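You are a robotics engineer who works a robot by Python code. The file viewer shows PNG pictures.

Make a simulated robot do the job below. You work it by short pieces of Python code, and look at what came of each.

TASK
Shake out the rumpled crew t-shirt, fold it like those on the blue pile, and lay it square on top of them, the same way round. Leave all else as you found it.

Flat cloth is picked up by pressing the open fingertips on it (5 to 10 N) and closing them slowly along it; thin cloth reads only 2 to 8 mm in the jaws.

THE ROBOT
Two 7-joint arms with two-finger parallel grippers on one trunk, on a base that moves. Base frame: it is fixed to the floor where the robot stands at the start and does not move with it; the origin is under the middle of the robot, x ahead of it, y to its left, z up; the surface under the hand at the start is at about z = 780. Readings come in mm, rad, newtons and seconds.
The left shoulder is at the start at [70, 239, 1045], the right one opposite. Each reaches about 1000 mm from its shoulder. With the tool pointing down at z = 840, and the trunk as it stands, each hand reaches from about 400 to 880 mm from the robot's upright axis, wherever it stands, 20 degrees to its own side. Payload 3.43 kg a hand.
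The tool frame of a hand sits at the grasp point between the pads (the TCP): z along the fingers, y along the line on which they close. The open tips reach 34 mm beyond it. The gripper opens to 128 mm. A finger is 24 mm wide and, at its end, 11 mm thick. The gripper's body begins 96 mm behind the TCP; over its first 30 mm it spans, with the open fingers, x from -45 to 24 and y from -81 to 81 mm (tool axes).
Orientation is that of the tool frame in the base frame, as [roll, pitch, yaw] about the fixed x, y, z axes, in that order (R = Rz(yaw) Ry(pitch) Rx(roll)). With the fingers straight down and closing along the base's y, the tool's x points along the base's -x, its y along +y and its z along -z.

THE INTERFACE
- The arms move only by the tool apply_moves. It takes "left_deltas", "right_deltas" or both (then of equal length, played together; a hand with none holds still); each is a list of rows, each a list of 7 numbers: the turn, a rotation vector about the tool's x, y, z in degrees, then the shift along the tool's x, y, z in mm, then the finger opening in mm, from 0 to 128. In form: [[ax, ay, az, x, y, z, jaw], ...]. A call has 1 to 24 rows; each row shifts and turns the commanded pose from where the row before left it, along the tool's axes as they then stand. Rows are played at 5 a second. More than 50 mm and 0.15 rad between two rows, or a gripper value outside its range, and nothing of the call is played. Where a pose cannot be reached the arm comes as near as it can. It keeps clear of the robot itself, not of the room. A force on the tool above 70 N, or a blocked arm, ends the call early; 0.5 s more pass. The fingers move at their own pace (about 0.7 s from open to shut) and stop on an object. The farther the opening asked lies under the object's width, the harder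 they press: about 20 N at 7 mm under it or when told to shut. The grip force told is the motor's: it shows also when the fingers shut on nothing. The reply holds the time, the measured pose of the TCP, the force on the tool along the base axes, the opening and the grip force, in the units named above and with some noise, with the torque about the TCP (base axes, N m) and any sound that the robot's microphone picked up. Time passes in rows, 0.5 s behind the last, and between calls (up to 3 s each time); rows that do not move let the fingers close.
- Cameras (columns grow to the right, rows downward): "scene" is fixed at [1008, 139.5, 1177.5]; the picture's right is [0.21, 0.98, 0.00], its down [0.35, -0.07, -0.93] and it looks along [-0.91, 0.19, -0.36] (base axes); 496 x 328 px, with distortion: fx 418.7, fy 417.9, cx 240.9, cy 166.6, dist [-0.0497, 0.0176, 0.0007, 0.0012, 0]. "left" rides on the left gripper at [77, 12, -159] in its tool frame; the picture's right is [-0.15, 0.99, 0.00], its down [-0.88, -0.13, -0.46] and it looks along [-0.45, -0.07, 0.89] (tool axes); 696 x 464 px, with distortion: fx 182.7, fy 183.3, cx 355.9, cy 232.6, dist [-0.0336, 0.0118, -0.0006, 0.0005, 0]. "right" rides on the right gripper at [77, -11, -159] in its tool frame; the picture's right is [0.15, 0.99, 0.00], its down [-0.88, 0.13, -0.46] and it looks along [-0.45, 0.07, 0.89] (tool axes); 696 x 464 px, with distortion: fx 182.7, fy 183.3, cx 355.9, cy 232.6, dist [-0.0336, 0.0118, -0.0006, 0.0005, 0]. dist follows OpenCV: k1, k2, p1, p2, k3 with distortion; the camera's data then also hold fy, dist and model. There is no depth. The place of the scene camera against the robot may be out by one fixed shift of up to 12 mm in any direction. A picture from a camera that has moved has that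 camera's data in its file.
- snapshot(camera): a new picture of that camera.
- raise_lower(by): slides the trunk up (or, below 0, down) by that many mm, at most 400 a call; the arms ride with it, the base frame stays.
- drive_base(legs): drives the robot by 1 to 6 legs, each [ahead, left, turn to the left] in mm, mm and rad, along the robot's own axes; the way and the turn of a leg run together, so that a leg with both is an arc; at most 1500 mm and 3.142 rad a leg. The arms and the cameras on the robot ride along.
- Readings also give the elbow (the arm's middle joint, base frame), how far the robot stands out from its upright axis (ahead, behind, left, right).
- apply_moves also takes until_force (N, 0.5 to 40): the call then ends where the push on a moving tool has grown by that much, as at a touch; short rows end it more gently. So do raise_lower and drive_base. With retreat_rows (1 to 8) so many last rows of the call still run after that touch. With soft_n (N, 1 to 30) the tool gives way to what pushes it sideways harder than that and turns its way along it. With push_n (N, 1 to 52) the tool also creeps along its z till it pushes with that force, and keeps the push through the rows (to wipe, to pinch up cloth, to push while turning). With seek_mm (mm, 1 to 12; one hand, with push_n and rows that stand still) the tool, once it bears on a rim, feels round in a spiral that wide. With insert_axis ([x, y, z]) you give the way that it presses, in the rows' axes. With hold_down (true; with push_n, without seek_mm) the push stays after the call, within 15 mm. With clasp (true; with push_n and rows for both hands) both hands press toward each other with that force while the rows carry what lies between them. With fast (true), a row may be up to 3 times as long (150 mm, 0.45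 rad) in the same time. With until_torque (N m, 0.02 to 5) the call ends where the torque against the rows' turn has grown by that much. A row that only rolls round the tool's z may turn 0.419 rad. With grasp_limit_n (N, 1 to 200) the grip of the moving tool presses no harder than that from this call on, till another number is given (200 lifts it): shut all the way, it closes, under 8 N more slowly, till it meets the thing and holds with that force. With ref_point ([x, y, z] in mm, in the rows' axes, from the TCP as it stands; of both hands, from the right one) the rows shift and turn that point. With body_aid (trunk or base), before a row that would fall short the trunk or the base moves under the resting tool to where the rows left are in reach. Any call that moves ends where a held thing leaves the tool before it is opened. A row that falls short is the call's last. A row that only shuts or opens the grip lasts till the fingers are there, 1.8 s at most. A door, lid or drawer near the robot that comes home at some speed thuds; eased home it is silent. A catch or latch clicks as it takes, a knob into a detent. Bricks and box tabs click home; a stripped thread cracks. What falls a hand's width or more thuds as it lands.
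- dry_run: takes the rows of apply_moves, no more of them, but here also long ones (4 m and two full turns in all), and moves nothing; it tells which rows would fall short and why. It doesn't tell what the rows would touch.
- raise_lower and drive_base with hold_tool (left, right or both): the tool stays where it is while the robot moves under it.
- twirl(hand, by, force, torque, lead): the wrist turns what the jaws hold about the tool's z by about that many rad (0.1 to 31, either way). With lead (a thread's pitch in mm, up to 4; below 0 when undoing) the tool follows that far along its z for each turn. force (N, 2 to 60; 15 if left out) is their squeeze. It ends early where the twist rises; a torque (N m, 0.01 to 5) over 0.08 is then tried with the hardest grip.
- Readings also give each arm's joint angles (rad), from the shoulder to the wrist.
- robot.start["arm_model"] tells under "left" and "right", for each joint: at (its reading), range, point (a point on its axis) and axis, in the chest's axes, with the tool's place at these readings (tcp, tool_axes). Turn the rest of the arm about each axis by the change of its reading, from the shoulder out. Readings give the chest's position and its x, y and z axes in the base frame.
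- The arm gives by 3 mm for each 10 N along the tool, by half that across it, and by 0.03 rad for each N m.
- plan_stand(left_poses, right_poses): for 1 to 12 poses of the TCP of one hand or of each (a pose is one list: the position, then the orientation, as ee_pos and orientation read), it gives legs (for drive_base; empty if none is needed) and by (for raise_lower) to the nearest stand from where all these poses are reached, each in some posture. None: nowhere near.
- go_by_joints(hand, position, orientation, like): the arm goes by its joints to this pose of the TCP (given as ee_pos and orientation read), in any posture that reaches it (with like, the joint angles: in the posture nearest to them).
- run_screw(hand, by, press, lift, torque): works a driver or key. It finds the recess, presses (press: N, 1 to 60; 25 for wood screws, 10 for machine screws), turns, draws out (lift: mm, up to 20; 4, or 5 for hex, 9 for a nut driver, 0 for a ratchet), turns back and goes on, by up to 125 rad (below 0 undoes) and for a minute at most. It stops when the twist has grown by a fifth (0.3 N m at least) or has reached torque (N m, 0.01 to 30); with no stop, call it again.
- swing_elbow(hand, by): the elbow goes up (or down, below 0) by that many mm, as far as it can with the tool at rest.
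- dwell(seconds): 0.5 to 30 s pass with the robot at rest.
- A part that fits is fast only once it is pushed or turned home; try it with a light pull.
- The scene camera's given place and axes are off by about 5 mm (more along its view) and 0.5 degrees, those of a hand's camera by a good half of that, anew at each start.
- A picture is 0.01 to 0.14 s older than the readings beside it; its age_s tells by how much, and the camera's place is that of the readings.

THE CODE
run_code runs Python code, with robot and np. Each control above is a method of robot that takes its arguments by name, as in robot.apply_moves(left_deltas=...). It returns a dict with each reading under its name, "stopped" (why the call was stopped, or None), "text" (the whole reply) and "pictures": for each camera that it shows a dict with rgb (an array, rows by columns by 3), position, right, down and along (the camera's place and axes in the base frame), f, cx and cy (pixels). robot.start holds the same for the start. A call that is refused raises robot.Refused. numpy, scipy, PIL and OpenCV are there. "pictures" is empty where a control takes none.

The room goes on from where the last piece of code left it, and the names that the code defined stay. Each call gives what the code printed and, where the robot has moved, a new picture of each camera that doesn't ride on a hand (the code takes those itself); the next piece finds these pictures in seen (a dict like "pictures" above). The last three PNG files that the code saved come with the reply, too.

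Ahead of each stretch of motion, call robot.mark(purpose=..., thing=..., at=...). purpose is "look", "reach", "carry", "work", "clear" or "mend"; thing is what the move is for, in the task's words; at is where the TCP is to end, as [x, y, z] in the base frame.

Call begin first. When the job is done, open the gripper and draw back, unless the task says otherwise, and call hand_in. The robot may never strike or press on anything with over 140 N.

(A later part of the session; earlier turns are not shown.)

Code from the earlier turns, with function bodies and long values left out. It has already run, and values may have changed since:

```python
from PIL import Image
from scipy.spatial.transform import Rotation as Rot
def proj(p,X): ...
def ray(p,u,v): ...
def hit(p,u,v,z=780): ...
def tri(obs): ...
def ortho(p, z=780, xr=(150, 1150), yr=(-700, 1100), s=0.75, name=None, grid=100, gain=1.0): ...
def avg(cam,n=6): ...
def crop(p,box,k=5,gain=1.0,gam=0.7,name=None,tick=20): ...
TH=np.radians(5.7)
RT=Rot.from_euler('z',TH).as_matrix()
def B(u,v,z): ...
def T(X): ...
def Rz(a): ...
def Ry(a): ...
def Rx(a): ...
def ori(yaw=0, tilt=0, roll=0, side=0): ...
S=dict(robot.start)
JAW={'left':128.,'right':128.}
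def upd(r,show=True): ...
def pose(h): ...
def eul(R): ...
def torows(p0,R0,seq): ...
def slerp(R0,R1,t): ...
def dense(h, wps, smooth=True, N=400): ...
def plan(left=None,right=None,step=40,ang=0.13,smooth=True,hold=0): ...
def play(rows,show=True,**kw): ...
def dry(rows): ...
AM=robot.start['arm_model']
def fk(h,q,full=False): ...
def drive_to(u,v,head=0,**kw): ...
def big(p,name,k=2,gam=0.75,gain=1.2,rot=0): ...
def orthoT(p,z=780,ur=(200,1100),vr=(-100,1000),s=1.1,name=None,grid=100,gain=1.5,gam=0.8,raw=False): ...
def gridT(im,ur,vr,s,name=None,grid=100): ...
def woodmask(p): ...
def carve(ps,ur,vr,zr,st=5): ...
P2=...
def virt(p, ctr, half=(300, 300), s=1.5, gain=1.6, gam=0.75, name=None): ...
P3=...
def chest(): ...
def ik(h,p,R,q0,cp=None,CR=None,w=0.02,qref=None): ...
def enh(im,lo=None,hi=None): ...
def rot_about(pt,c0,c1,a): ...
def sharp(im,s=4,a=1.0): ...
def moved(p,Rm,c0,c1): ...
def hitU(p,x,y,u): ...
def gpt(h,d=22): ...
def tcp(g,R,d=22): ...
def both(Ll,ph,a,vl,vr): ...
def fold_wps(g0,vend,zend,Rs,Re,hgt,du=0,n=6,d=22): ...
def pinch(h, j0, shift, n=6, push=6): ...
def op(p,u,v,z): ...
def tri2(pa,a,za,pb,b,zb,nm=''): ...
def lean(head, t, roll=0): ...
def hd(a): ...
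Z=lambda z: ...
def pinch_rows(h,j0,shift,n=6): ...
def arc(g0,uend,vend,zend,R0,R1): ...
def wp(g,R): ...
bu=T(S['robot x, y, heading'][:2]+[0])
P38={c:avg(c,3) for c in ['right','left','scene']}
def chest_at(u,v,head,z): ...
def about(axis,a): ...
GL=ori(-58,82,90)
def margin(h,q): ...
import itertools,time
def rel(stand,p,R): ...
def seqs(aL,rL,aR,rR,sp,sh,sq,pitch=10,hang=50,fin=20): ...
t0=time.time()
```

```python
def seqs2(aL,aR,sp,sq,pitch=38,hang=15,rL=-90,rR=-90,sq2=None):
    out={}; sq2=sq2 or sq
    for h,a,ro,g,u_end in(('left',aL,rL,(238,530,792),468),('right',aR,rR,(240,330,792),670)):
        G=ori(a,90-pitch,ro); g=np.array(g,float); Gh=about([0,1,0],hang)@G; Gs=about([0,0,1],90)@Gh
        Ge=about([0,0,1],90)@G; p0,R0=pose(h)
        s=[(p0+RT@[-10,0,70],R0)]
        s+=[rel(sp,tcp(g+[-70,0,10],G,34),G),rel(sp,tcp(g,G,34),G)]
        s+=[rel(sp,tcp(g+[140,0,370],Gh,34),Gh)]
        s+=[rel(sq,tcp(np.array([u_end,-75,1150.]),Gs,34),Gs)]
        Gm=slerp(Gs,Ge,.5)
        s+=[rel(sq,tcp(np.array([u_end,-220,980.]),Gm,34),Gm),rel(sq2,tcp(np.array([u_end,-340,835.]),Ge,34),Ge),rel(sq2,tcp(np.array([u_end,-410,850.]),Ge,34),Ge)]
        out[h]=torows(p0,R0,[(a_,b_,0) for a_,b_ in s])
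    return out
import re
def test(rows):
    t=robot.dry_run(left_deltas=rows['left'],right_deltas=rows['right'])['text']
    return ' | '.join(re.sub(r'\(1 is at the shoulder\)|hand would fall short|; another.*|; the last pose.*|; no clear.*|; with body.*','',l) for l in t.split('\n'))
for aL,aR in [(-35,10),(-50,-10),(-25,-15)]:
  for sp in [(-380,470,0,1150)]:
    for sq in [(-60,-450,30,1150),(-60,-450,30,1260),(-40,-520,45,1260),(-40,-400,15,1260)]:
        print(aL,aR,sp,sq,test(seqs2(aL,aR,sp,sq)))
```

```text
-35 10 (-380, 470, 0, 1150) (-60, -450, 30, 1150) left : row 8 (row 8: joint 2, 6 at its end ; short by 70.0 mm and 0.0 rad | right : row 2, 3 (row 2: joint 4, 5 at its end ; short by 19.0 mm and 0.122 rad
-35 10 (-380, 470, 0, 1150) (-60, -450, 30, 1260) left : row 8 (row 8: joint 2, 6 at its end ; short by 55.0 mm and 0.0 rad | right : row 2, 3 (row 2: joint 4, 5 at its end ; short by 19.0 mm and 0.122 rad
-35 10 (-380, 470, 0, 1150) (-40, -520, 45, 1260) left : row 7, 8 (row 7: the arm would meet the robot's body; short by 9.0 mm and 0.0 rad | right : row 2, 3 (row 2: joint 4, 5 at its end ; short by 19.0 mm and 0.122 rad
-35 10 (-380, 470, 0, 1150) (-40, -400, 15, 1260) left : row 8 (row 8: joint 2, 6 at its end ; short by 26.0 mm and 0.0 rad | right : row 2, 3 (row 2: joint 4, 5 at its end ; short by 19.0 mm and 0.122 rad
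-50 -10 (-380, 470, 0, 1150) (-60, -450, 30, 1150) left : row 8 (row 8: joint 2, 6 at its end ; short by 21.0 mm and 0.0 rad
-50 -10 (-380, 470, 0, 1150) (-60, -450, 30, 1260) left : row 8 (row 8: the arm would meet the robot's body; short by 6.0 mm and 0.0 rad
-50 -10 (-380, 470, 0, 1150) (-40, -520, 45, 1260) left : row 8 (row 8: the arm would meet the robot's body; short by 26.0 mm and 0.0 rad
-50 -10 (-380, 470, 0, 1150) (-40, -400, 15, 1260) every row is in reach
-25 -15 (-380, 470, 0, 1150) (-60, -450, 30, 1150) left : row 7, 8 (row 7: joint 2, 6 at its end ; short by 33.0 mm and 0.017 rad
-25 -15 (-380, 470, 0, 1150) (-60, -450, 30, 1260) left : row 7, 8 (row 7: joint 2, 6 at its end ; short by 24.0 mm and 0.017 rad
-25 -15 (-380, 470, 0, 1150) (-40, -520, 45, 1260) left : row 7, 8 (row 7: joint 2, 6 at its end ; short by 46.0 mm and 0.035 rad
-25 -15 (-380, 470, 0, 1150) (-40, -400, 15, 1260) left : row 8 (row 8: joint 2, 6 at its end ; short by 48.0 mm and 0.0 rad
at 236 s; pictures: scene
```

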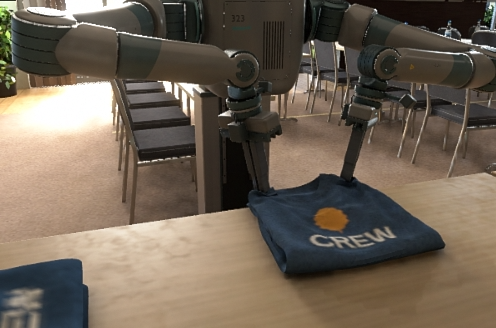

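```python
for sp in [(-420,470,0,1150),(-440,500,-8,1150)]:
    print(sp,test(seqs2(-50,-10,sp,(-50,-440,17,1250))))
pl,Rl=pose('left'); pr,Rr=pose('right')
ol=RT@hd(135); orr=RT@hd(210)
robot.mark(purpose='clear',thing='folded t-shirt',at=(pr+orr*40+Z(50)).tolist())
WL=[(pl,Rl,14),(pl+ol*12,Rl,16),(pl+ol*36+Z(0),Rl,18),(pl+ol*50+Z(45),Rl,30)]
WR=[(pr,Rr,14),(pr+orr*12,Rr,16),(pr+orr*36+Z(0),Rr,18),(pr+orr*48+Z(45),Rr,30)]
rows=plan(left=WL,right=WR,step=14,smooth=False)
for h in rows: rows[h]=[[0,0,0,0,0,0,14]]+rows[h]
r=dry(rows)
if 'every row is in reach' in r['text']:
    play(rows)
    P39={c:avg(c,3) for c in ['right','left','scene']}
    orthoT(P39['left'],z=797,name='a.png',ur=(150,600),vr=(220,660),s=2.3,grid=20)
    orthoT(P39['right'],z=797,name='b.png',ur=(150,600),vr=(220,660),s=2.3,grid=20)
    crop(P39['scene'],(210,150,460,300),5,2.5,name='c.png');
```

```text
(-420, 470, 0, 1150) every row is in reach
(-440, 500, -8, 1150) every row is in reach
dry(9 rows): every row is in reach
stopped: None t 238.5 base [-237.1, 400.9, 0.11] chest z 1151.0
  left uvz [197.8 573.2 885.2] F [0.3, 0.6, 0.2] open 30.2 0.2 q [ 1.3   0.83 -1.37  2.48  1.44 -1.5  -0.74]
  right uvz [188.8 297.  884.6] F [0.2, 0.3, -0.7] open 29.8 0.0 q [ 1.62  0.76 -1.76  2.5  -1.72  1.24 -0.34]
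at 239 s; pictures: scene, a.png, b.png, c.png
```

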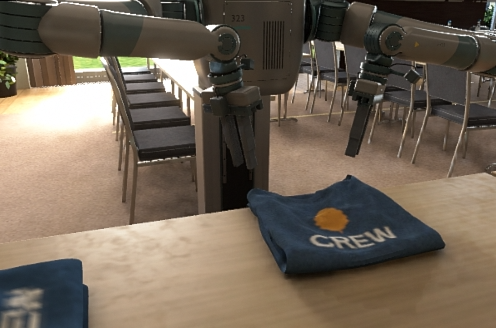

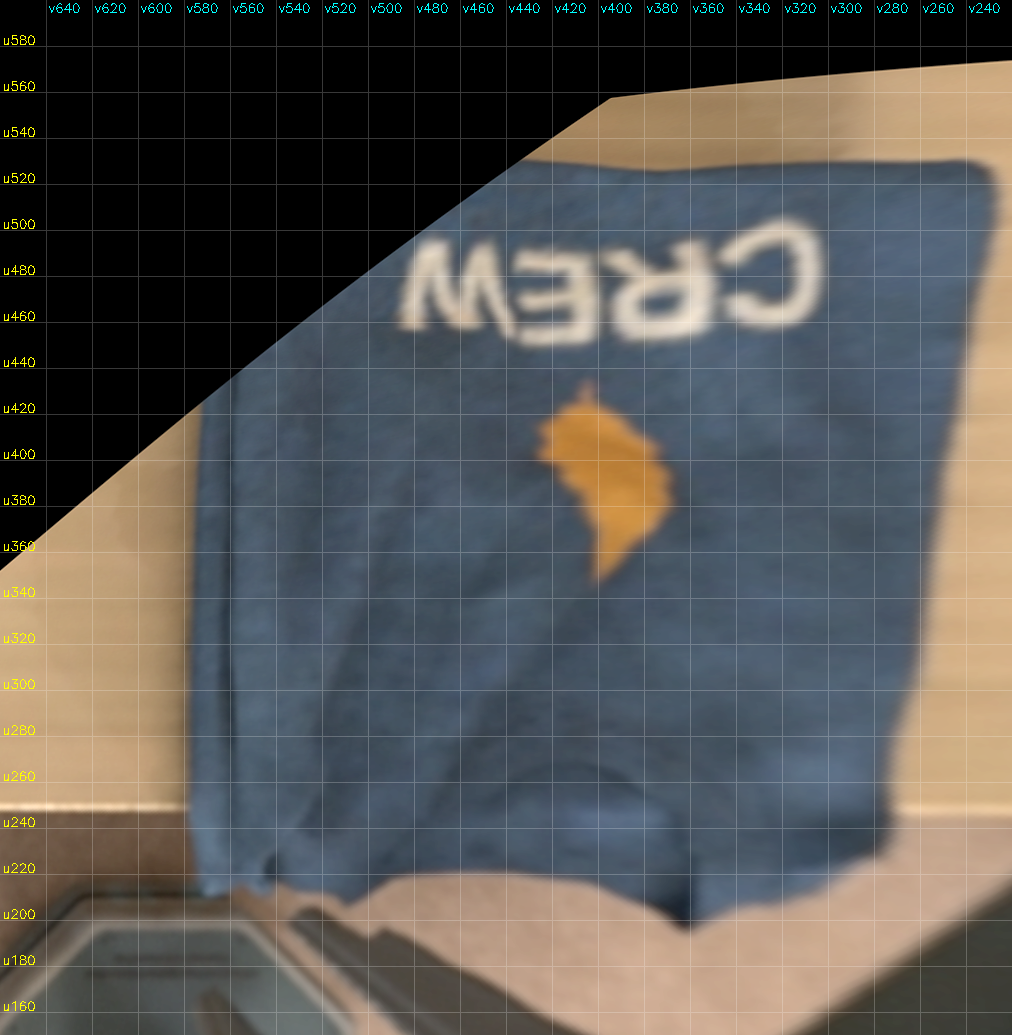

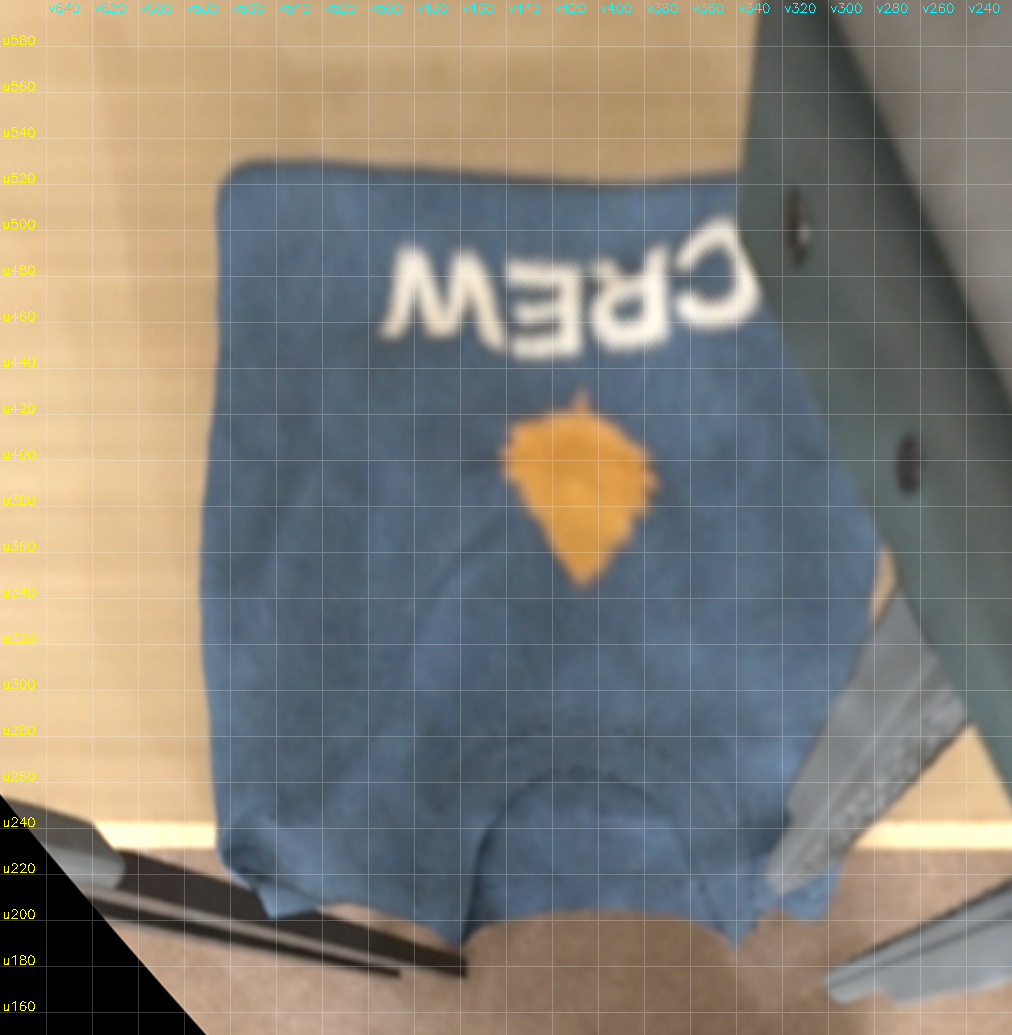

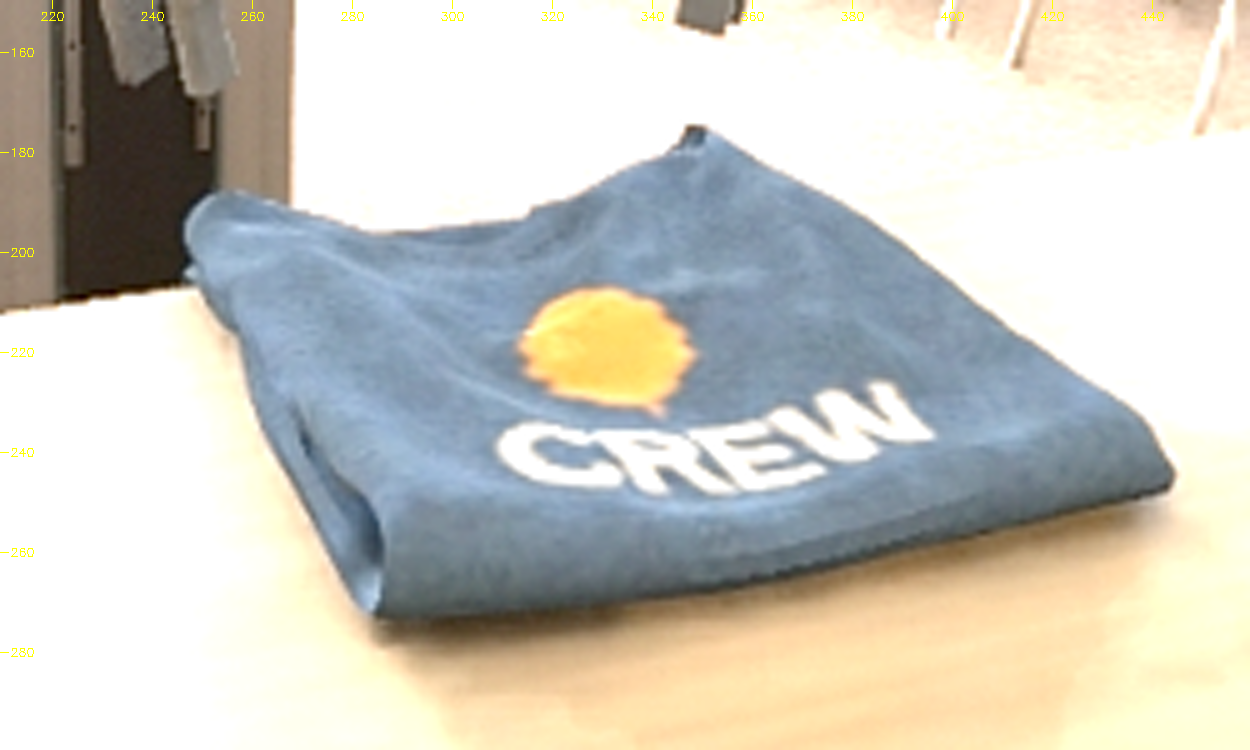

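```python
GL=ori(-50,52,-90); GR=ori(-10,52,-90)
robot.mark(purpose='reach',thing='collar end of the folded t-shirt',at=tcp(np.array([240,330,792.]),GR,34).tolist())
drive_to(-420,465,0)
WL=[(tcp(np.array([150,585,815.]),GL,34),GL,80)]; WR=[(tcp(np.array([140,345,815.]),GR,34),GR,80)]
rows=plan(left=WL,right=WR); r=dry(rows)
if 'every row is in reach' in r['text']:
    play(rows)
    P40={c:avg(c,4) for c in ['right','left','scene']}
    im,bl=virt(P40['left'],(215,520,795),(130,70),5,gain=1.7); im2,br=virt(P40['right'],(215,350,795),(130,70),5,gain=1.7)
    Image.fromarray(im).save('a.png');Image.fromarray(im2).save('b.png')
```

```text
stopped: None t 240.7 base [-465.6, 424.4, 0.082] chest z 1151.3
  left uvz [-26.5 612.3 884.6] F [-0.1, -0.4, 0.6] open 30.2 0.0 q [ 1.3   0.83 -1.37  2.48  1.44 -1.5  -0.74]
  right uvz [-40.8 336.2 884.8] F [0.0, 0.2, -0.6] open 29.8 0.0 q [ 1.62  0.76 -1.76  2.5  -1.72  1.24 -0.34]
dry(10 rows): right hand would fall short: row 2, 3, 5 (row 2: joint 4 at its end (1 is at the shoulder); short by 7.0 mm and 0.052 rad; another posture of the arm reaches the last pose; with body_aid the robot looks for a place from which the rows are in reach)
at 241 s; pictures: scene
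```

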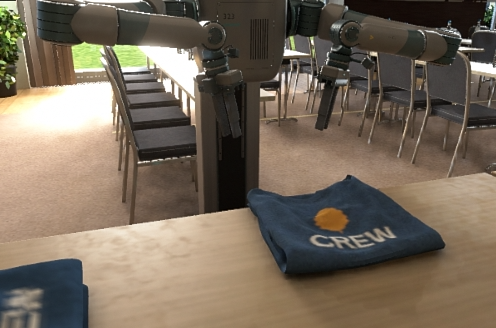

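```python
pl,Rl=pose('left'); pr,Rr=pose('right')
WL=[(B(70,610,860),slerp(Rl,GL,.35),55),(tcp(np.array([150,585,815.]),GL,34),GL,80)]; WR=[(B(65,345,860),slerp(Rr,GR,.3),55),(tcp(np.array([145,345,815.]),GR,34),GR,80)]
rows=plan(left=WL,right=WR); r=dry(rows)
if 'every row is in reach' in r['text']:
    play(rows)
    P40={c:avg(c,4) for c in ['right','left','scene']}
    im,bl=virt(P40['left'],(215,520,795),(130,70),5,gain=1.7); im2,br=virt(P40['right'],(215,350,795),(130,70),5,gain=1.7)
    Image.fromarray(im).save('a.png');Image.fromarray(im2).save('b.png')
```

```text
dry(10 rows): every row is in reach
stopped: None t 243.2 base [-465.6, 424.4, 0.082] chest z 1150.1
  left uvz [134.7 606.4 834.8] F [-0.3, -0.1, -0.2] open 80.3 0.1 q [ 0.88  1.01 -1.26  2.25  0.73 -0.72 -1.07]
  right uvz [119.1 349.3 836.4] F [0.5, 1.0, -0.8] open 79.9 0.0 q [ 1.39  0.43 -1.97  2.35 -2.79  1.88  0.55]
at 243 s; pictures: scene, a.png, b.png
```

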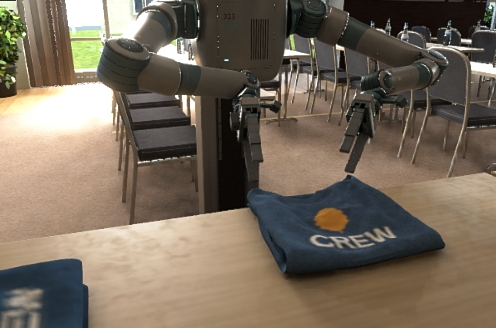

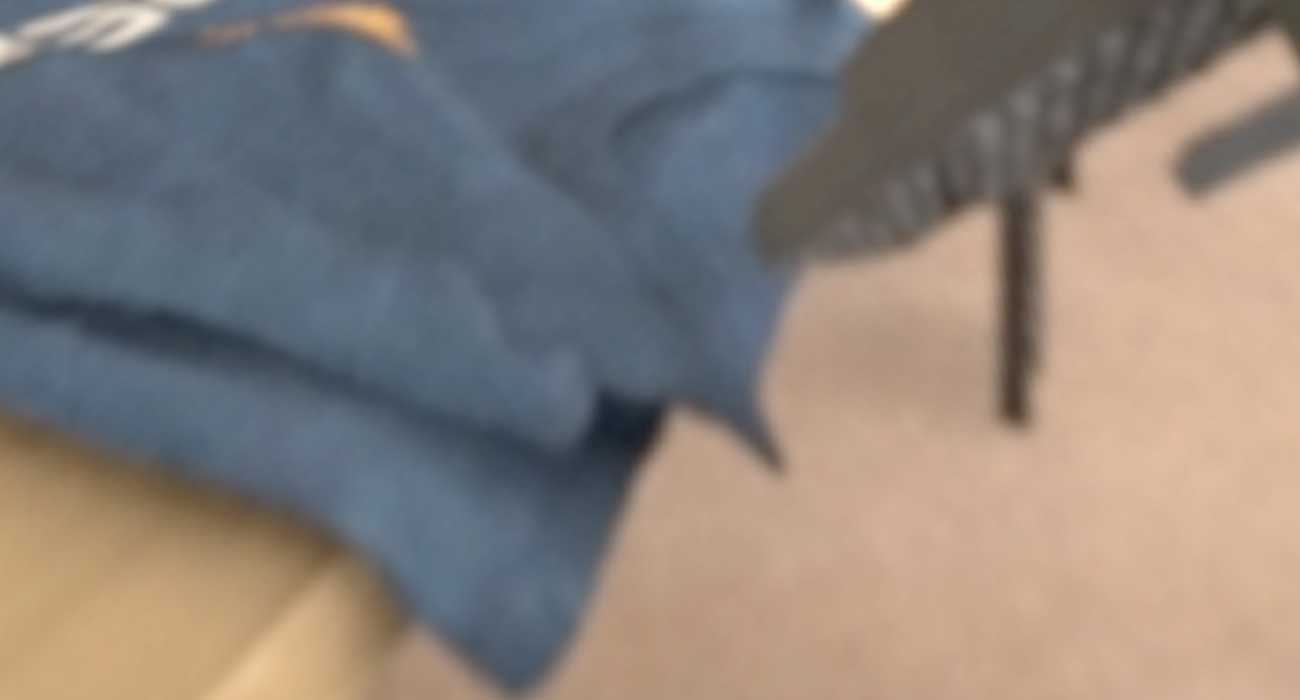

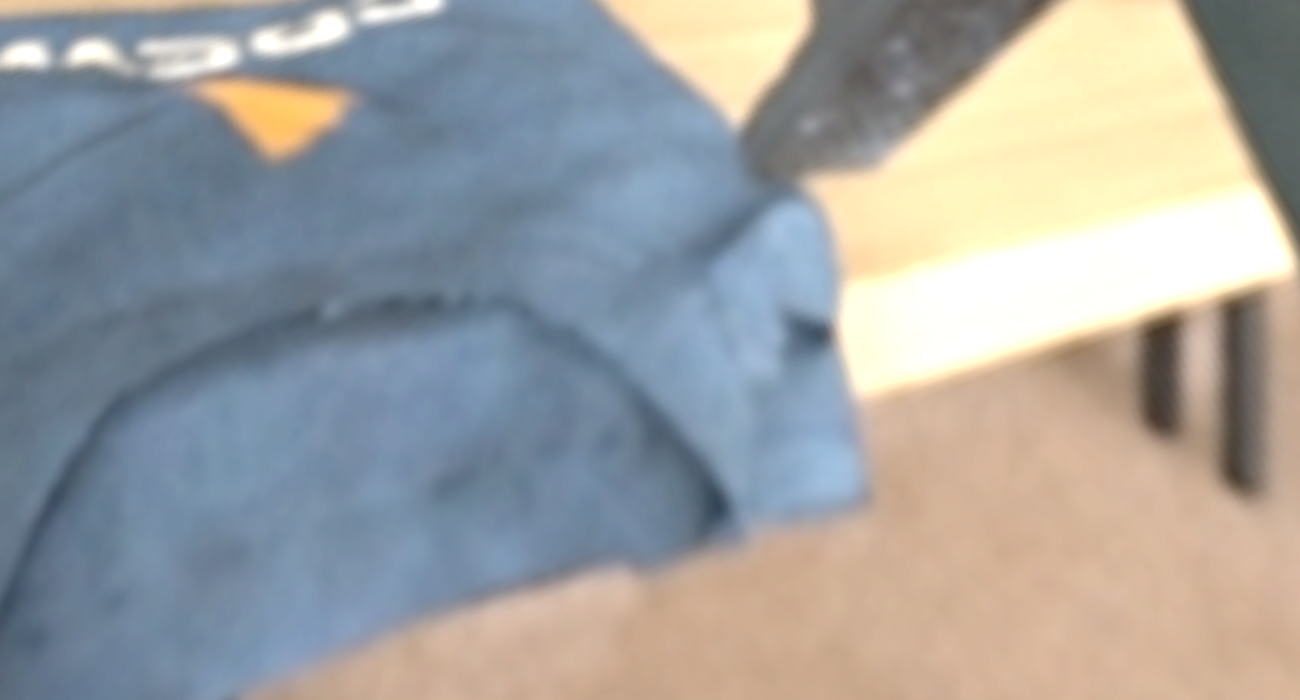

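```python
Lq,Rq=P40['left'],P40['right']
def t3(nm,*obs):
    X,e=tri(list(obs)); print(nm,T(X).round(),np.round(e,1).tolist()); return T(X)
t3('hem L',(Lq,*bl(520,697)),op(P39['left'],210,570,797))
t3('sh L',(Lq,*bl(575,400)),op(P39['left'],218,546,797))
t3('tip L',(Lq,*bl(783,472)),op(P39['left'],206,509,797),op(P39['right'],186,460,797))
t3('hem R',(Rq,*br(870,500)),op(P39['right'],200,303,797))
t3('tip R',(Rq,*br(742,538)),op(P39['right'],188,340,797))
t3('sh R top',(Rq,*br(795,195)),(P40['scene'],254,188))
for xy in [(850,283),(1240,185)]: print('edge',T(hit(Rq,*br(*xy),780)).round(1))
for xy in [(330,560),(200,698)]: print('edge',T(hit(Lq,*bl(*xy),780)).round(1))
big(Lq,'a.png',gain=1.6);big(Rq,'b.png',gain=1.4)
```

```text
hem L [210. 567. 771.] [[3.2, 5.2], [-1.5, -5.5]]
sh L [218. 547. 800.] [[-0.1, -0.1], [0.0, 0.1]]
tip L [196. 483. 753.] [[0.2, 1.4], [-0.7, -0.5], [1.1, 1.3]]
hem R [210. 300. 754.] [[-0.1, 0.3], [0.3, -0.1]]
tip R [193. 342. 769.] [[0.1, -0.1], [-0.1, 0.0]]
sh R top [234. 312. 810.] [[0.5, -4.2], [-2.9, -0.8]]
edge [246.2 280.9 780. ]
edge [247.  141.1 780. ]
edge [251.3 574.4 780. ]
edge [252.  604.3 780. ]
at 243 s; pictures: a.png, b.png
```

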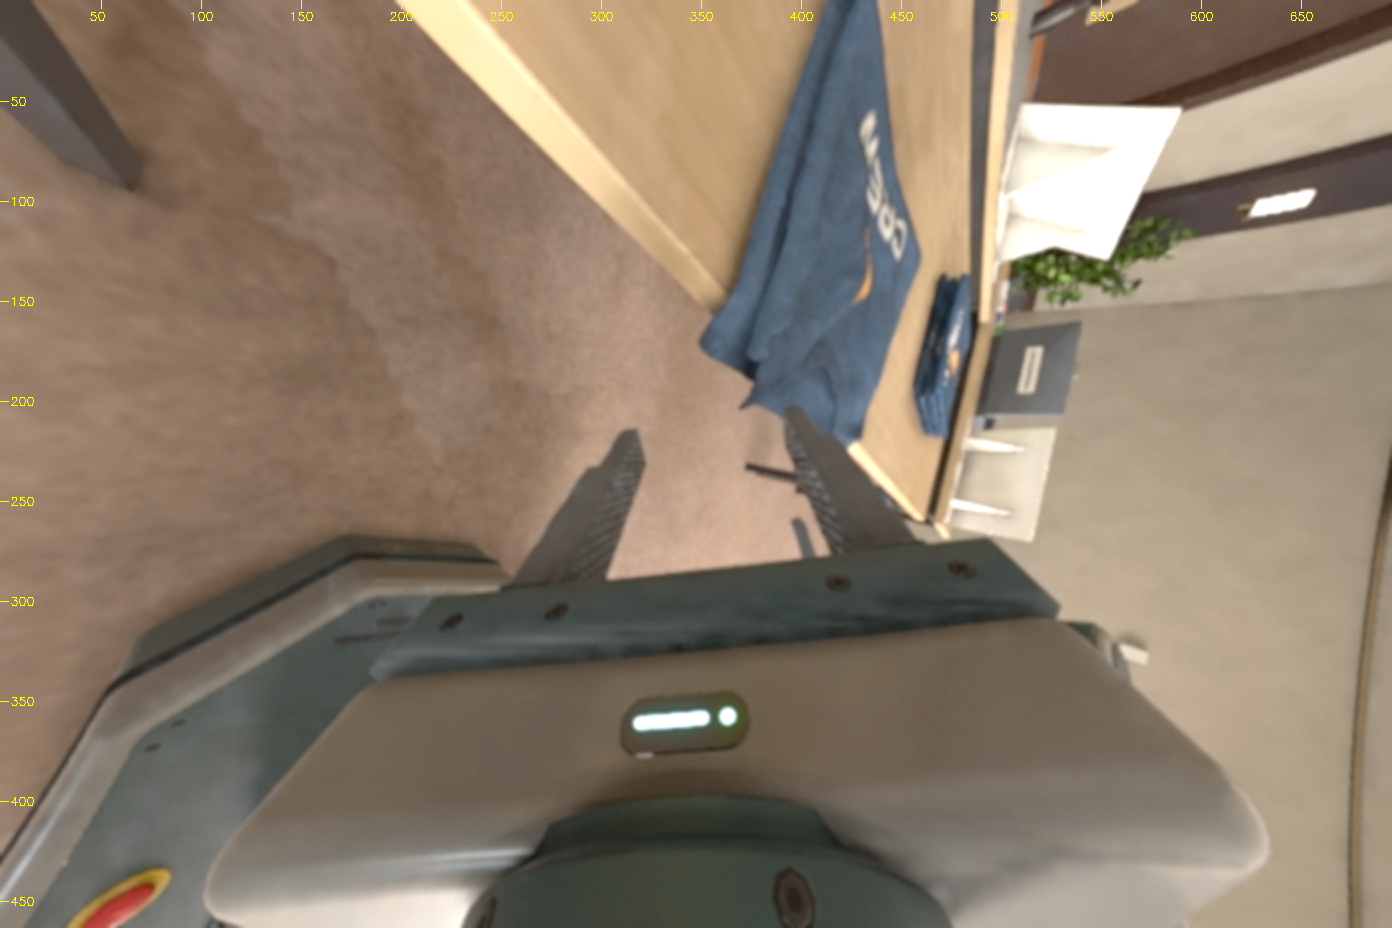

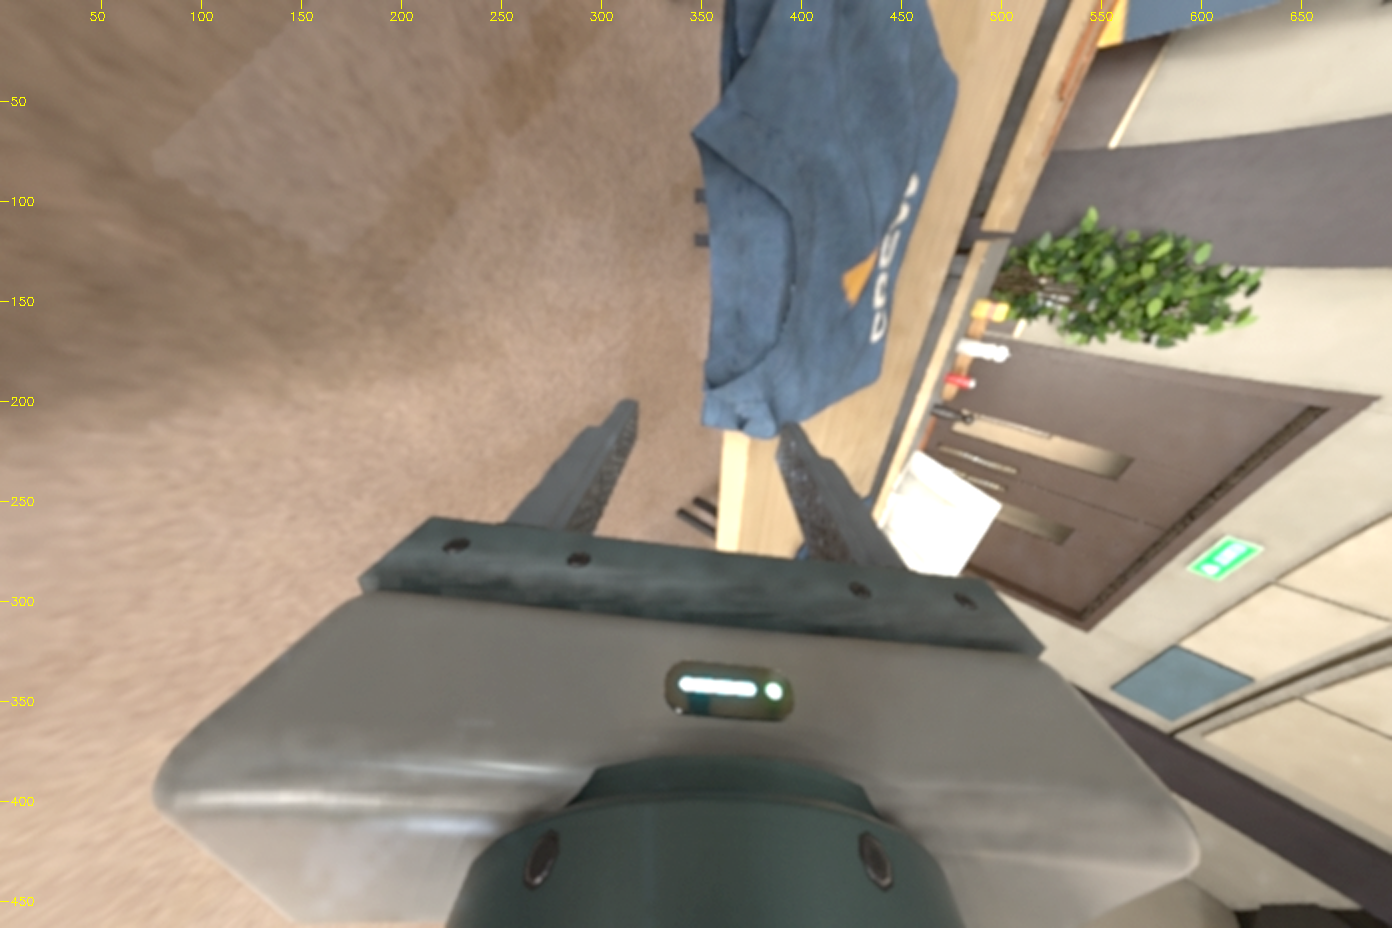

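```python
def jawwp(Plow,j,R):
    n=T(R[:,1]); n=n if n[2]>0 else -n
    return (tcp(np.array(Plow,float)+n*j/2,R,34),R,j)
ok=None
for aR,pt in [(-5,20),(5,20),(-10,24),(10,24),(-20,22)]:
    GL2=ori(-50,90-20,-90); GR2=ori(aR,90-pt,-90)
    AL=[jawwp((178,590,735),105,GL2),jawwp((234,529,738),105,GL2)]; AR=[jawwp((178,325,724),112,GR2),jawwp((237,325,727),112,GR2)]
    CL=[jawwp((234,529,776),64,GL2),jawwp((235,528,788),24,GL2),jawwp((235,528,792),0,GL2)]; CR_=[jawwp((237,325,774),66,GR2),jawwp((238,325,788),24,GR2),jawwp((238,325,792),0,GR2)]
    print(aR,pt); r=dry(plan(left=AL+CL,right=AR+CR_,step=25))
    if 'every row is in reach' in r['text']: ok=(aR,pt); break
if ok:
    robot.mark(purpose='reach',thing='collar end of the folded t-shirt',at=CR_[-1][0].tolist())
    r=play(plan(left=AL[:1],right=AR[:1],step=30),show=False)
    r=play(plan(left=AL[1:],right=AR[1:],step=12))
    P41={c:avg(c,3) for c in ['right','left','scene']}
    a=crop(P41['left'],(250,110,480,300),4,1.7);b=crop(P41['right'],(250,110,480,300),4,1.5)
    Image.fromarray(np.ascontiguousarray(np.rot90(a))).save('a.png');Image.fromarray(np.ascontiguousarray(np.rot90(b))).save('b.png')
```

```text
-5 20
dry(9 rows): right hand would fall short: row 2, 3, 6 (row 2: joint 3, 5 at its end (1 is at the shoulder); short by 4.0 mm and 0.017 rad; another posture of the arm reaches the last pose; with body_aid the robot looks for a place from which the rows are in reach)
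5 20
dry(9 rows): right hand would fall short: row 2, 3, 4 (row 2: joint 3, 5 at its end (1 is at the shoulder); short by 15.0 mm and 0.087 rad; another posture of the arm reaches the last pose; with body_aid the robot looks for a place from which the rows are in reach)
-10 24
dry(9 rows): every row is in reach
stopped: None t 246.8 base [-465.6, 424.4, 0.082] chest z 1148.7
  left uvz [226.1 539.1 800.3] F [-0.4, 0.5, -1.0] open 104.3 0.1 q [ 0.74  0.78 -1.19  1.91  0.45 -0.35 -1.03]
  right uvz [227.7 325.1 794.3] F [0.9, -0.3, -0.1] open 111.7 0.1 q [ 1.66  0.16 -2.56  2.02 -2.86  1.59  1.03]
at 247 s; pictures: scene, a.png, b.png
```

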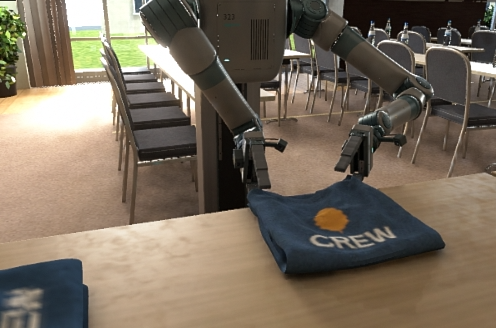

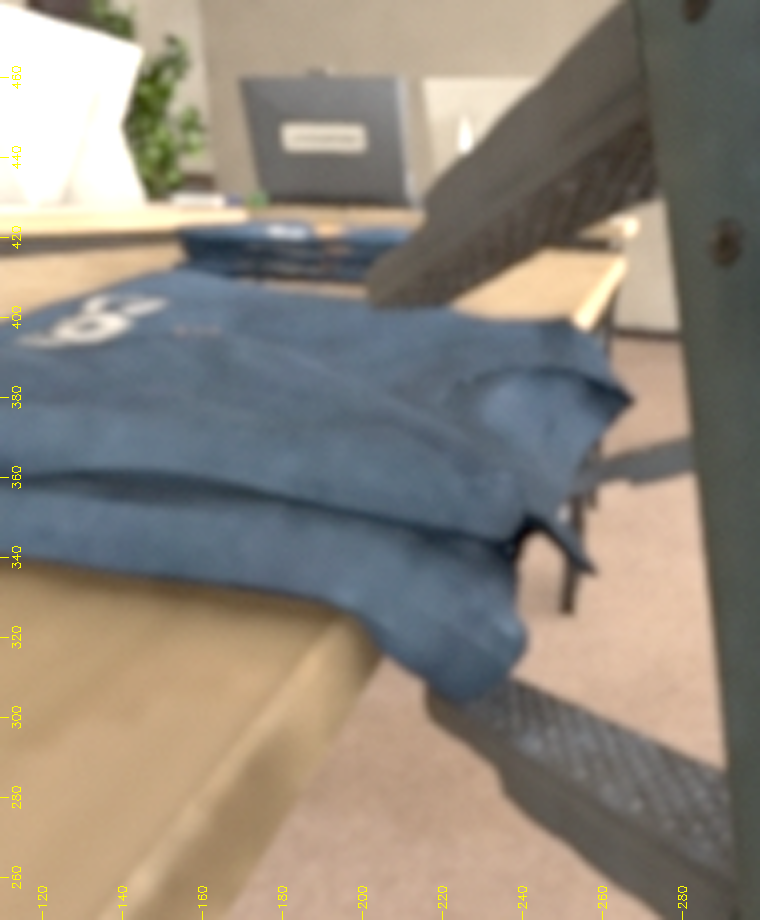

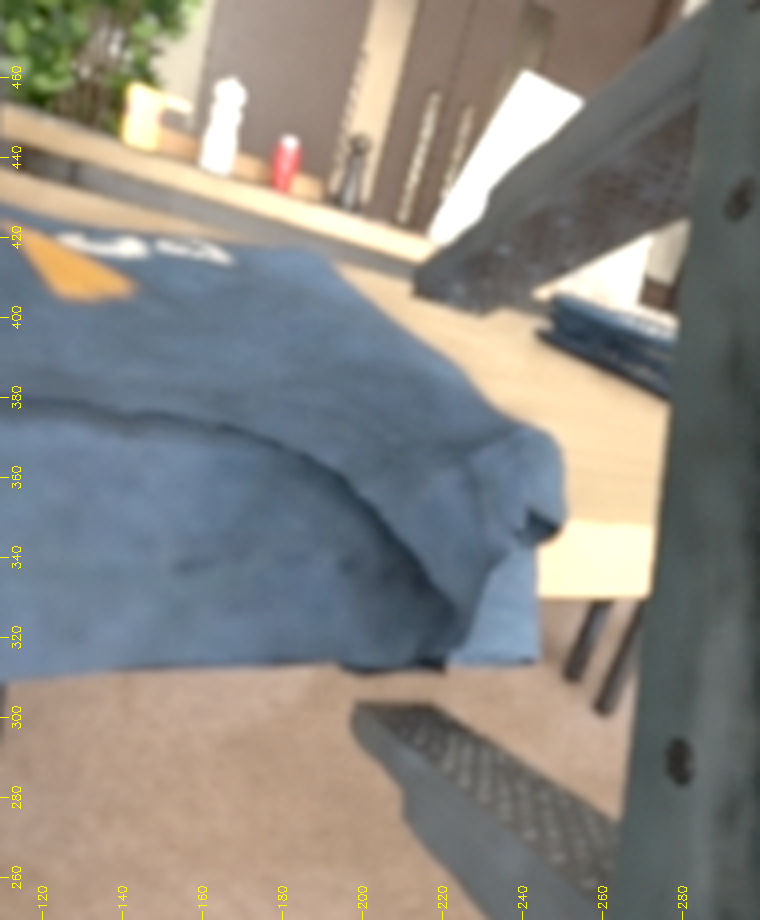

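```python
rows=plan(left=CL,right=CR_,step=8,smooth=False,hold=2); r=dry(rows)
if 'every row is in reach' in r['text']:
    r=play(rows,grasp_limit_n=30,until_force=10)
    P42={c:avg(c,3) for c in ['right','left','scene']}
    a=crop(P42['left'],(250,110,480,300),4,1.7);b=crop(P42['right'],(250,110,480,300),4,1.5)
    Image.fromarray(np.ascontiguousarray(np.rot90(a))).save('a.png');Image.fromarray(np.ascontiguousarray(np.rot90(b))).save('b.png')
    crop(P42['scene'],(210,150,460,300),5,2.5,name='c.png'); print(gpt('left',34),gpt('right',34))
```

```text
dry(10 rows): every row is in reach
stopped: None t 250.0 base [-465.5, 424.4, 0.082] chest z 1150.7
  left uvz [215.6 549.9 803. ] F [0.4, -0.1, -0.2] open 9.1 20.2 q [ 0.74  0.82 -1.2   1.93  0.47 -0.32 -1.03]
  right uvz [205.7 327.8 803.9] F [1.0, 0.0, 1.1] open 10.4 19.3 q [ 1.67  0.16 -2.56  2.09 -2.86  1.66  1.06]
[235.91871498 525.25256665 791.39901063] [236.3418479  322.40360194 790.24751672]
at 250 s; pictures: scene, a.png, b.png, c.png
```

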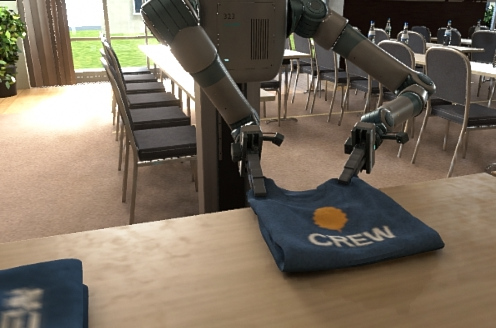

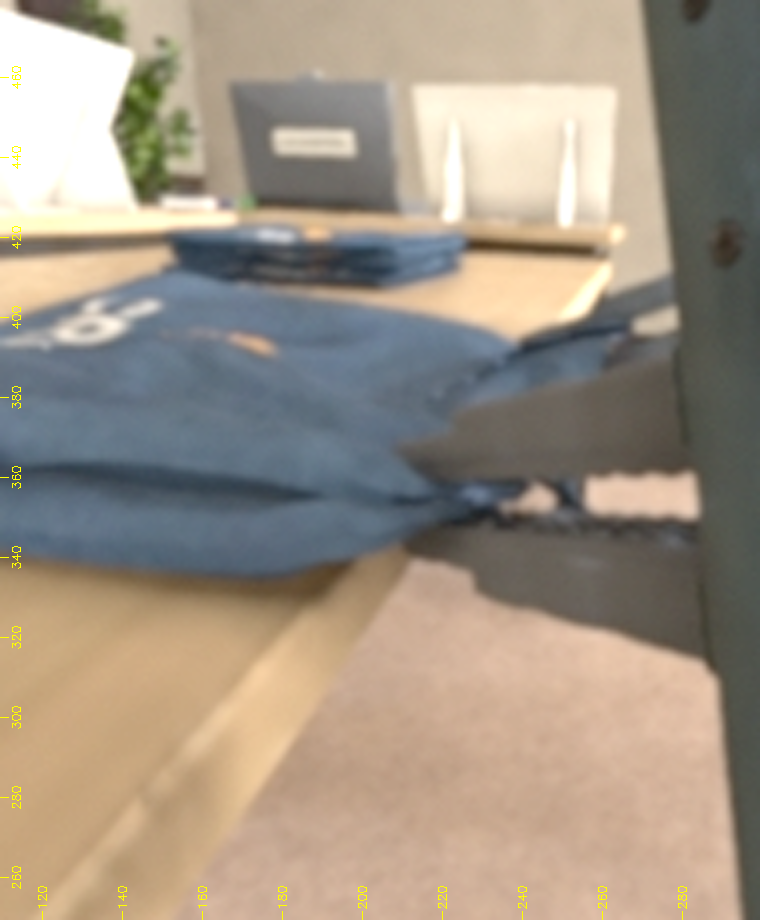

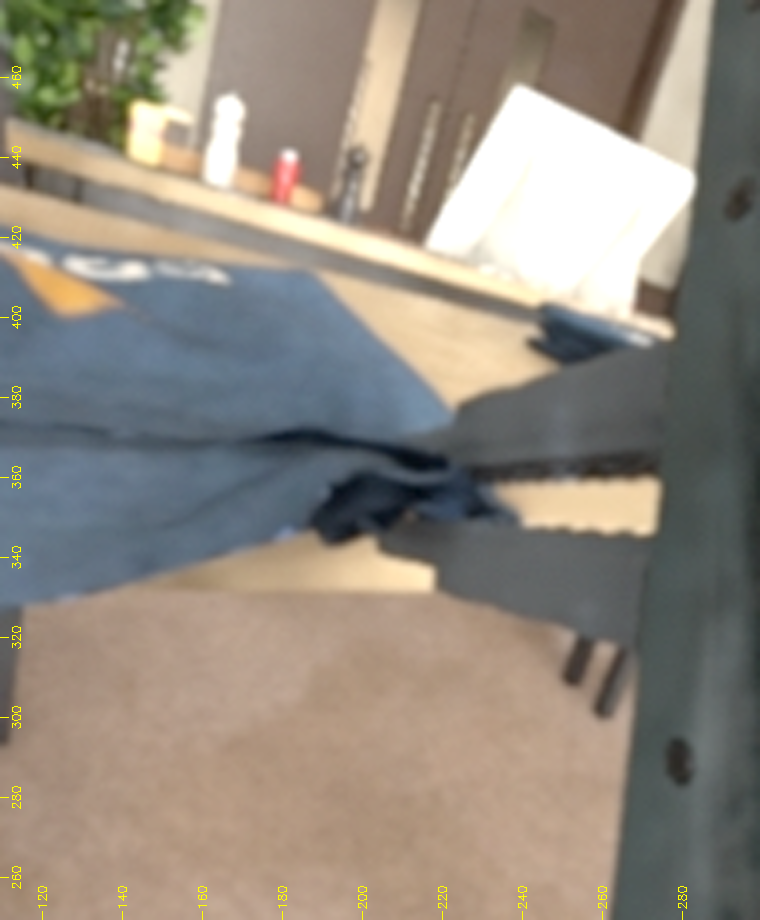

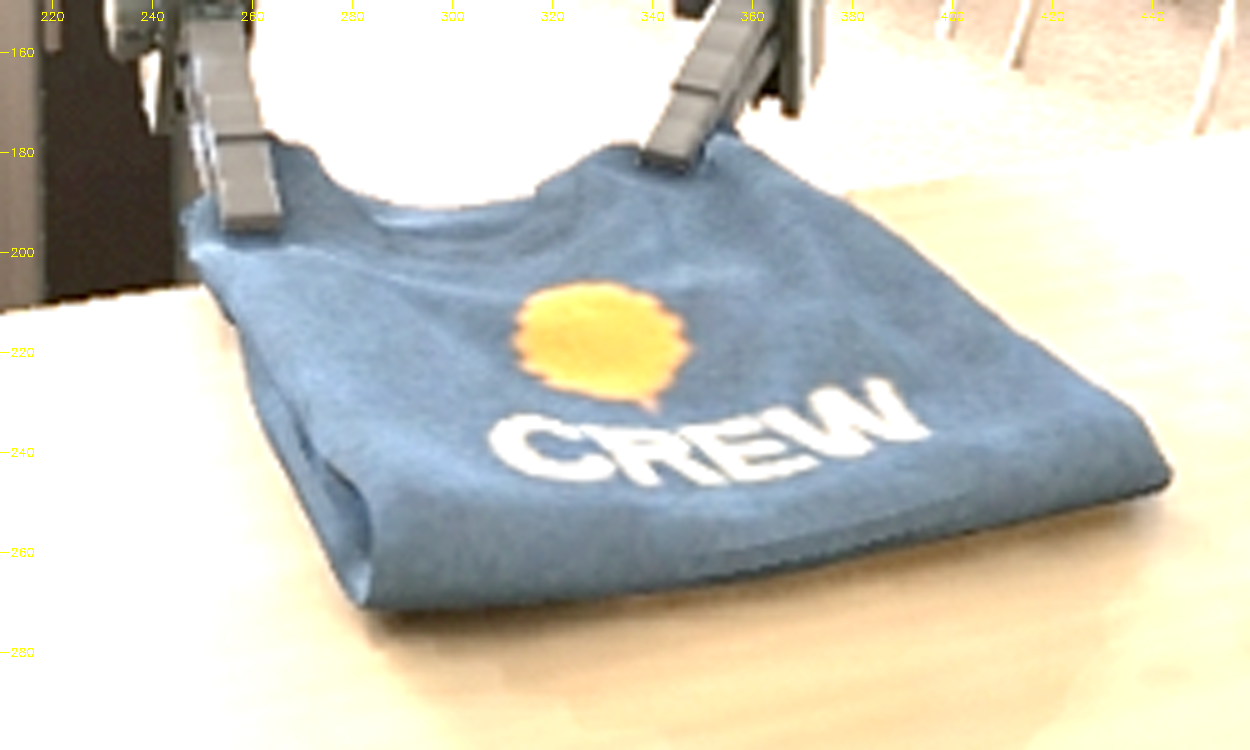

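```python
G0={h:pose(h)[1] for h in JAW}; g0={h:gpt(h,34) for h in JAW}
mid0=(g0['left']+g0['right'])/2; off0={h:g0[h]-mid0 for h in JAW}
def hold_pose(h,mid,yaw,pitch):
    R=about([0,0,1],yaw)@about([0,1,0],pitch)@G0[h]
    return tcp(np.array(mid,float)+Rz(yaw)@off0[h],R,34),R
def stand_now():
    x,y,hh=S['robot x, y, heading']; b=T([x,y,0]); return (b[0],b[1],np.degrees(hh-TH),S['chest position'][2])
sn=stand_now(); print(sn)
def full(sq,pe=16,ph=35):
    s1=(sn[0],sn[1],sn[2],sq[3]); out={}
    for h in JAW:
        p0,R0=pose(h)
        s=[rel(s1,*hold_pose(h,(290,424,1020),0,20)),rel(s1,*hold_pose(h,(330,440,1190),0,ph)),
           rel(sq,*hold_pose(h,(571,-60,1190),90,ph)),rel(sq,*hold_pose(h,(571,-130,1080),90,ph)),rel(sq,*hold_pose(h,(571,-250,960),90,25)),rel(sq,*hold_pose(h,(571,-335,842),90,pe))]
        p,R=hold_pose(h,(571,-335,842),90,pe); d=R[:,2].copy(); d[2]=0; d/=np.linalg.norm(d)
        s.append(rel(sq,p-d*45+RT@[0,-30,5],R))
        out[h]=torows(p0,R0,[(a,b,0) for a,b in s])
    return out
for sq in [(-50,-440,17,1250),(-40,-400,15,1250),(-50,-480,20,1250),(-50,-440,10,1250),(-50,-440,17,1150),(-50,-440,25,1250)]:
    print(sq,test(full(sq)))
for h in JAW: print(h,T(hold_pose(h,(571,-335,842),90,16)[1]).round(2) if 0 else T(hold_pose(h,(571,-335,842),90,16)[1].T).round(2))
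```

```text
(np.float64(-421.04706602575044), np.float64(468.53492739720843), np.float64(-1.0017460799272495), 1150.7)
(-50, -440, 17, 1250) every row is in reach
(-40, -400, 15, 1250) left : row 7 (row 7: joint 2, 6 at its end ; short by 30.0 mm and 0.0 rad
(-50, -480, 20, 1250) every row is in reach
(-50, -440, 10, 1250) left : row 4, 5, 6 (row 4: joint 4 at its end ; short by 105.0 mm and 0.0 rad
(-50, -440, 17, 1150) left : row 7 (row 7: joint 2, 6 at its end ; short by 4.0 mm and 0.0 rad
(-50, -440, 25, 1250) left : row 7 (row 7: joint 2, 6 at its end ; short by 19.0 mm and 0.0 rad
left [[-0.64  0.74 -0.22]
 [ 0.26  0.47  0.84]
 [ 0.73  0.48 -0.49]]
right [[-0.98  0.17 -0.05]
 [ 0.07  0.63  0.77]
 [ 0.16  0.76 -0.63]]
at 250 s; pictures: scene
```

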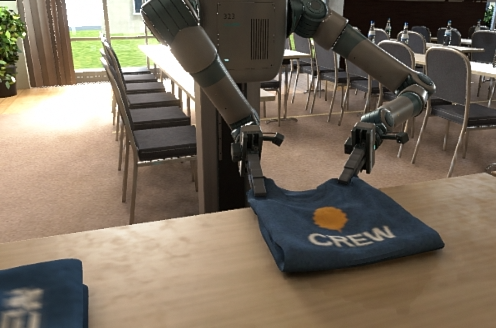

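```python
import inspect
print({k:(v if k!='pictures' and k!='text' else None) for k,v in S.items()} if isinstance(S,dict) else S)
print(stand_now())
for h in ['left','right']:
    print(h, gpt(h,34), pose(h))
p=robot.snapshot(camera='scene')
print(p.keys())
```

```text
{'stopped': None, 'text': None, 't': 250.0, 'left_ee_pos': [159.9, 568.6, 803.0], 'left_orientation': [1.919, 0.005, 0.791], 'left_contact_force': [0.4, -0.1, -0.2], 'left_ft_torque': [-0.02, 0.0, 0.0], 'left_opening': 9.1, 'left_finger_force': 20.2, 'left_joint angles': [0.74, 0.822, -1.203, 1.934, 0.468, -0.323, -1.031], 'left_elbow': [-221.2, 981.1, 929.1], 'right_ee_pos': [172.1, 346.6, 803.9], 'right_orientation': [1.984, -0.003, 1.495], 'right_contact_force': [1.0, 0.0, 1.1], 'right_ft_torque': [-0.03, -0.05, 0.0], 'right_opening': 10.4, 'right_finger_force': 19.3, 'right_joint angles': [1.672, 0.157, -2.555, 2.093, -2.864, 1.658, 1.058], 'right_elbow': [53.0, 176.9, 1162.5], 'trunk travel left (down, up)': [-631.0, 309.0], 'robot x, y, heading': [-465.5, 424.4, 0.082], 'stands out': [668.0, 299.0, 614.0, 364.0], 'chest position': [-460.3, 427.7, 1150.7], 'chest axes': [[0.9966, 0.0825, -0.0039], [-0.0825, 0.9966, -0.001], [0.0038, 0.0013, 1.0]], 'pictures': None, 'arm_model': {'left': {'at': [0.06388, 1.62979, 0.40387, 2.20854, 1.90817, -1.90293, 0.70511], 'range': [[-1.15192, 2.96706], [-0.40143, 2.56563], [-2.56563, 2.56563], [0.03491, 2.51327], [-2.86234, 2.86234], [-2.00713, 2.00713], [-3.00197, 3.00197]], 'point': [[66.7, 160.8, 1.0], [66.7, 237.0, 1.1], [66.2, 365.3, 9.0], [94.1, 663.8, 42.1], [188.7, 623.4, 87.8], [353.1, 482.9, 162.8], [353.4, 483.1, 107.8]], 'axis': [[0.0, -1.0, -0.0024], [0.9978, -0.0002, 0.067], [0.004, -0.9981, -0.0611], [0.4536, 0.0562, -0.8894], [-0.7183, 0.6138, -0.3276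], [-0.6479, -0.7617, -0.0065], [-0.0054, -0.0039, 1.0]], 'slides': [False, False, False, False, False, False, False], 'tcp': [354.4, 483.8, -73.2], 'tool_axes': [[-1.0, -0.0003, -0.0054], [-0.0003, 1.0, 0.0039], [0.0054, 0.0039, -1.0]]}, 'right': {'at': [1.85406, 0.00297, -1.21649, 1.47812, -1.30498, 1.93609, -1.56608], 'range': [[-1.15192, 2.96706], [-0.40143, 2.56563], [-2.56563, 2.56563], [0.03491, 2.51327], [-2.86234, 2.86234], [-2.00713, 2.00713], [-3.00197, 3.00197]], 'point': [[66.7, -165.7, 0.2], [66.7, -241.9, 0.0], [190.0, -242.4, 36.3], [474.5, -212.9, 132.0], [505.3, -115.3, 179.0], [503.9, 98.1, 261.5], [504.2, 98.3, 206.5]], 'axis': [[0.0, -1.0, -0.0024], [0.2825, 0.0023, -0.9593], [0.9593, -0.0036, 0.2825], [-0.2659, -0.3491, 0.8986], [-0.0062, 0.9327, 0.3605], [-1.0, -0.0046, -0.0055], [0.0054, 0.0036, -1.0]], 'slides': [False, False, False, False, False, False, False], 'tcp': [505.2, 99.0, 25.5], 'tool_axes': [[-1.0, 0.0001, -0.0054], [0.0001, 1.0, 0.0036], [0.0054, 0.0036, -1.0]]}}, "right joints allow a turn about the tool's z of": [1.92, -4.014], 'left_mean force': [0.33, -0.56, -0.12], 'right_mean force': [0.27, 0.15, 0.75], "left joints allow a turn about the tool's z of": [4.014, -5.411], 'stopped in row 9 (right hand)': "the force on the tool changed by as much as was asked; the commanded pose now lies on the row's line, as far along as the tool got", 'stopped in row 4 (left hand)': "the force on the tool changed by as much as was asked; the commanded pose now lies on the row's line, as far along as the tool got", 'stopped in row 8 (right hand)': "the force on the tool changed by as much as was asked; the commanded pose now lies on the row's line, as far along as the tool got", 'stopped in row 7 (left hand)': "the force on the tool changed by as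 much as was asked; the commanded pose now lies on the row's line, as far along as the tool got", 'stopped in row 7 (right hand)': "the force on the tool changed by as much as was asked; the commanded pose now lies on the row's line, as far along as the tool got"}
(np.float64(-421.04706602575044), np.float64(468.53492739720843), np.float64(-1.0017460799272495), 1150.7)
left [235.91871498 525.25256665 791.39901063] (array([159.9, 568.6, 803. ]), array([[ 0.70312582,  0.24592423,  0.66718464],
       [ 0.71104787, -0.23657454, -0.66215059],
       [-0.00499998,  0.9399754 , -0.34120557]]))
right [236.3418479  322.40360194 790.24751672] (array([172.1, 346.6, 803.9]), array([[ 0.07572343,  0.40018448,  0.9133008 ],
       [ 0.99712435, -0.03314616, -0.06814962],
       [ 0.003     ,  0.91583498, -0.40154363]]))
dict_keys(['stopped', 'text', 'taken', 'pictures'])
at 250 s; pictures: none, as the robot has not moved
```

```python
print(G0, off0)
p=avg('scene',4)
big(p,'now.png')
```

```text
{'left': array([[ 0.70312582,  0.24592423,  0.66718464],
       [ 0.71104787, -0.23657454, -0.66215059],
       [-0.00499998,  0.9399754 , -0.34120557]]), 'right': array([[ 0.07572343,  0.40018448,  0.9133008 ],
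       [ 0.99712435, -0.03314616, -0.06814962],
       [ 0.003     ,  0.91583498, -0.40154363]])} {'left': array([ -0.21156646, 101.42448235,   0.57574696]), 'right': array([   0.21156646, -101.42448235,   -0.57574696])}
at 250 s; pictures: now.png
```

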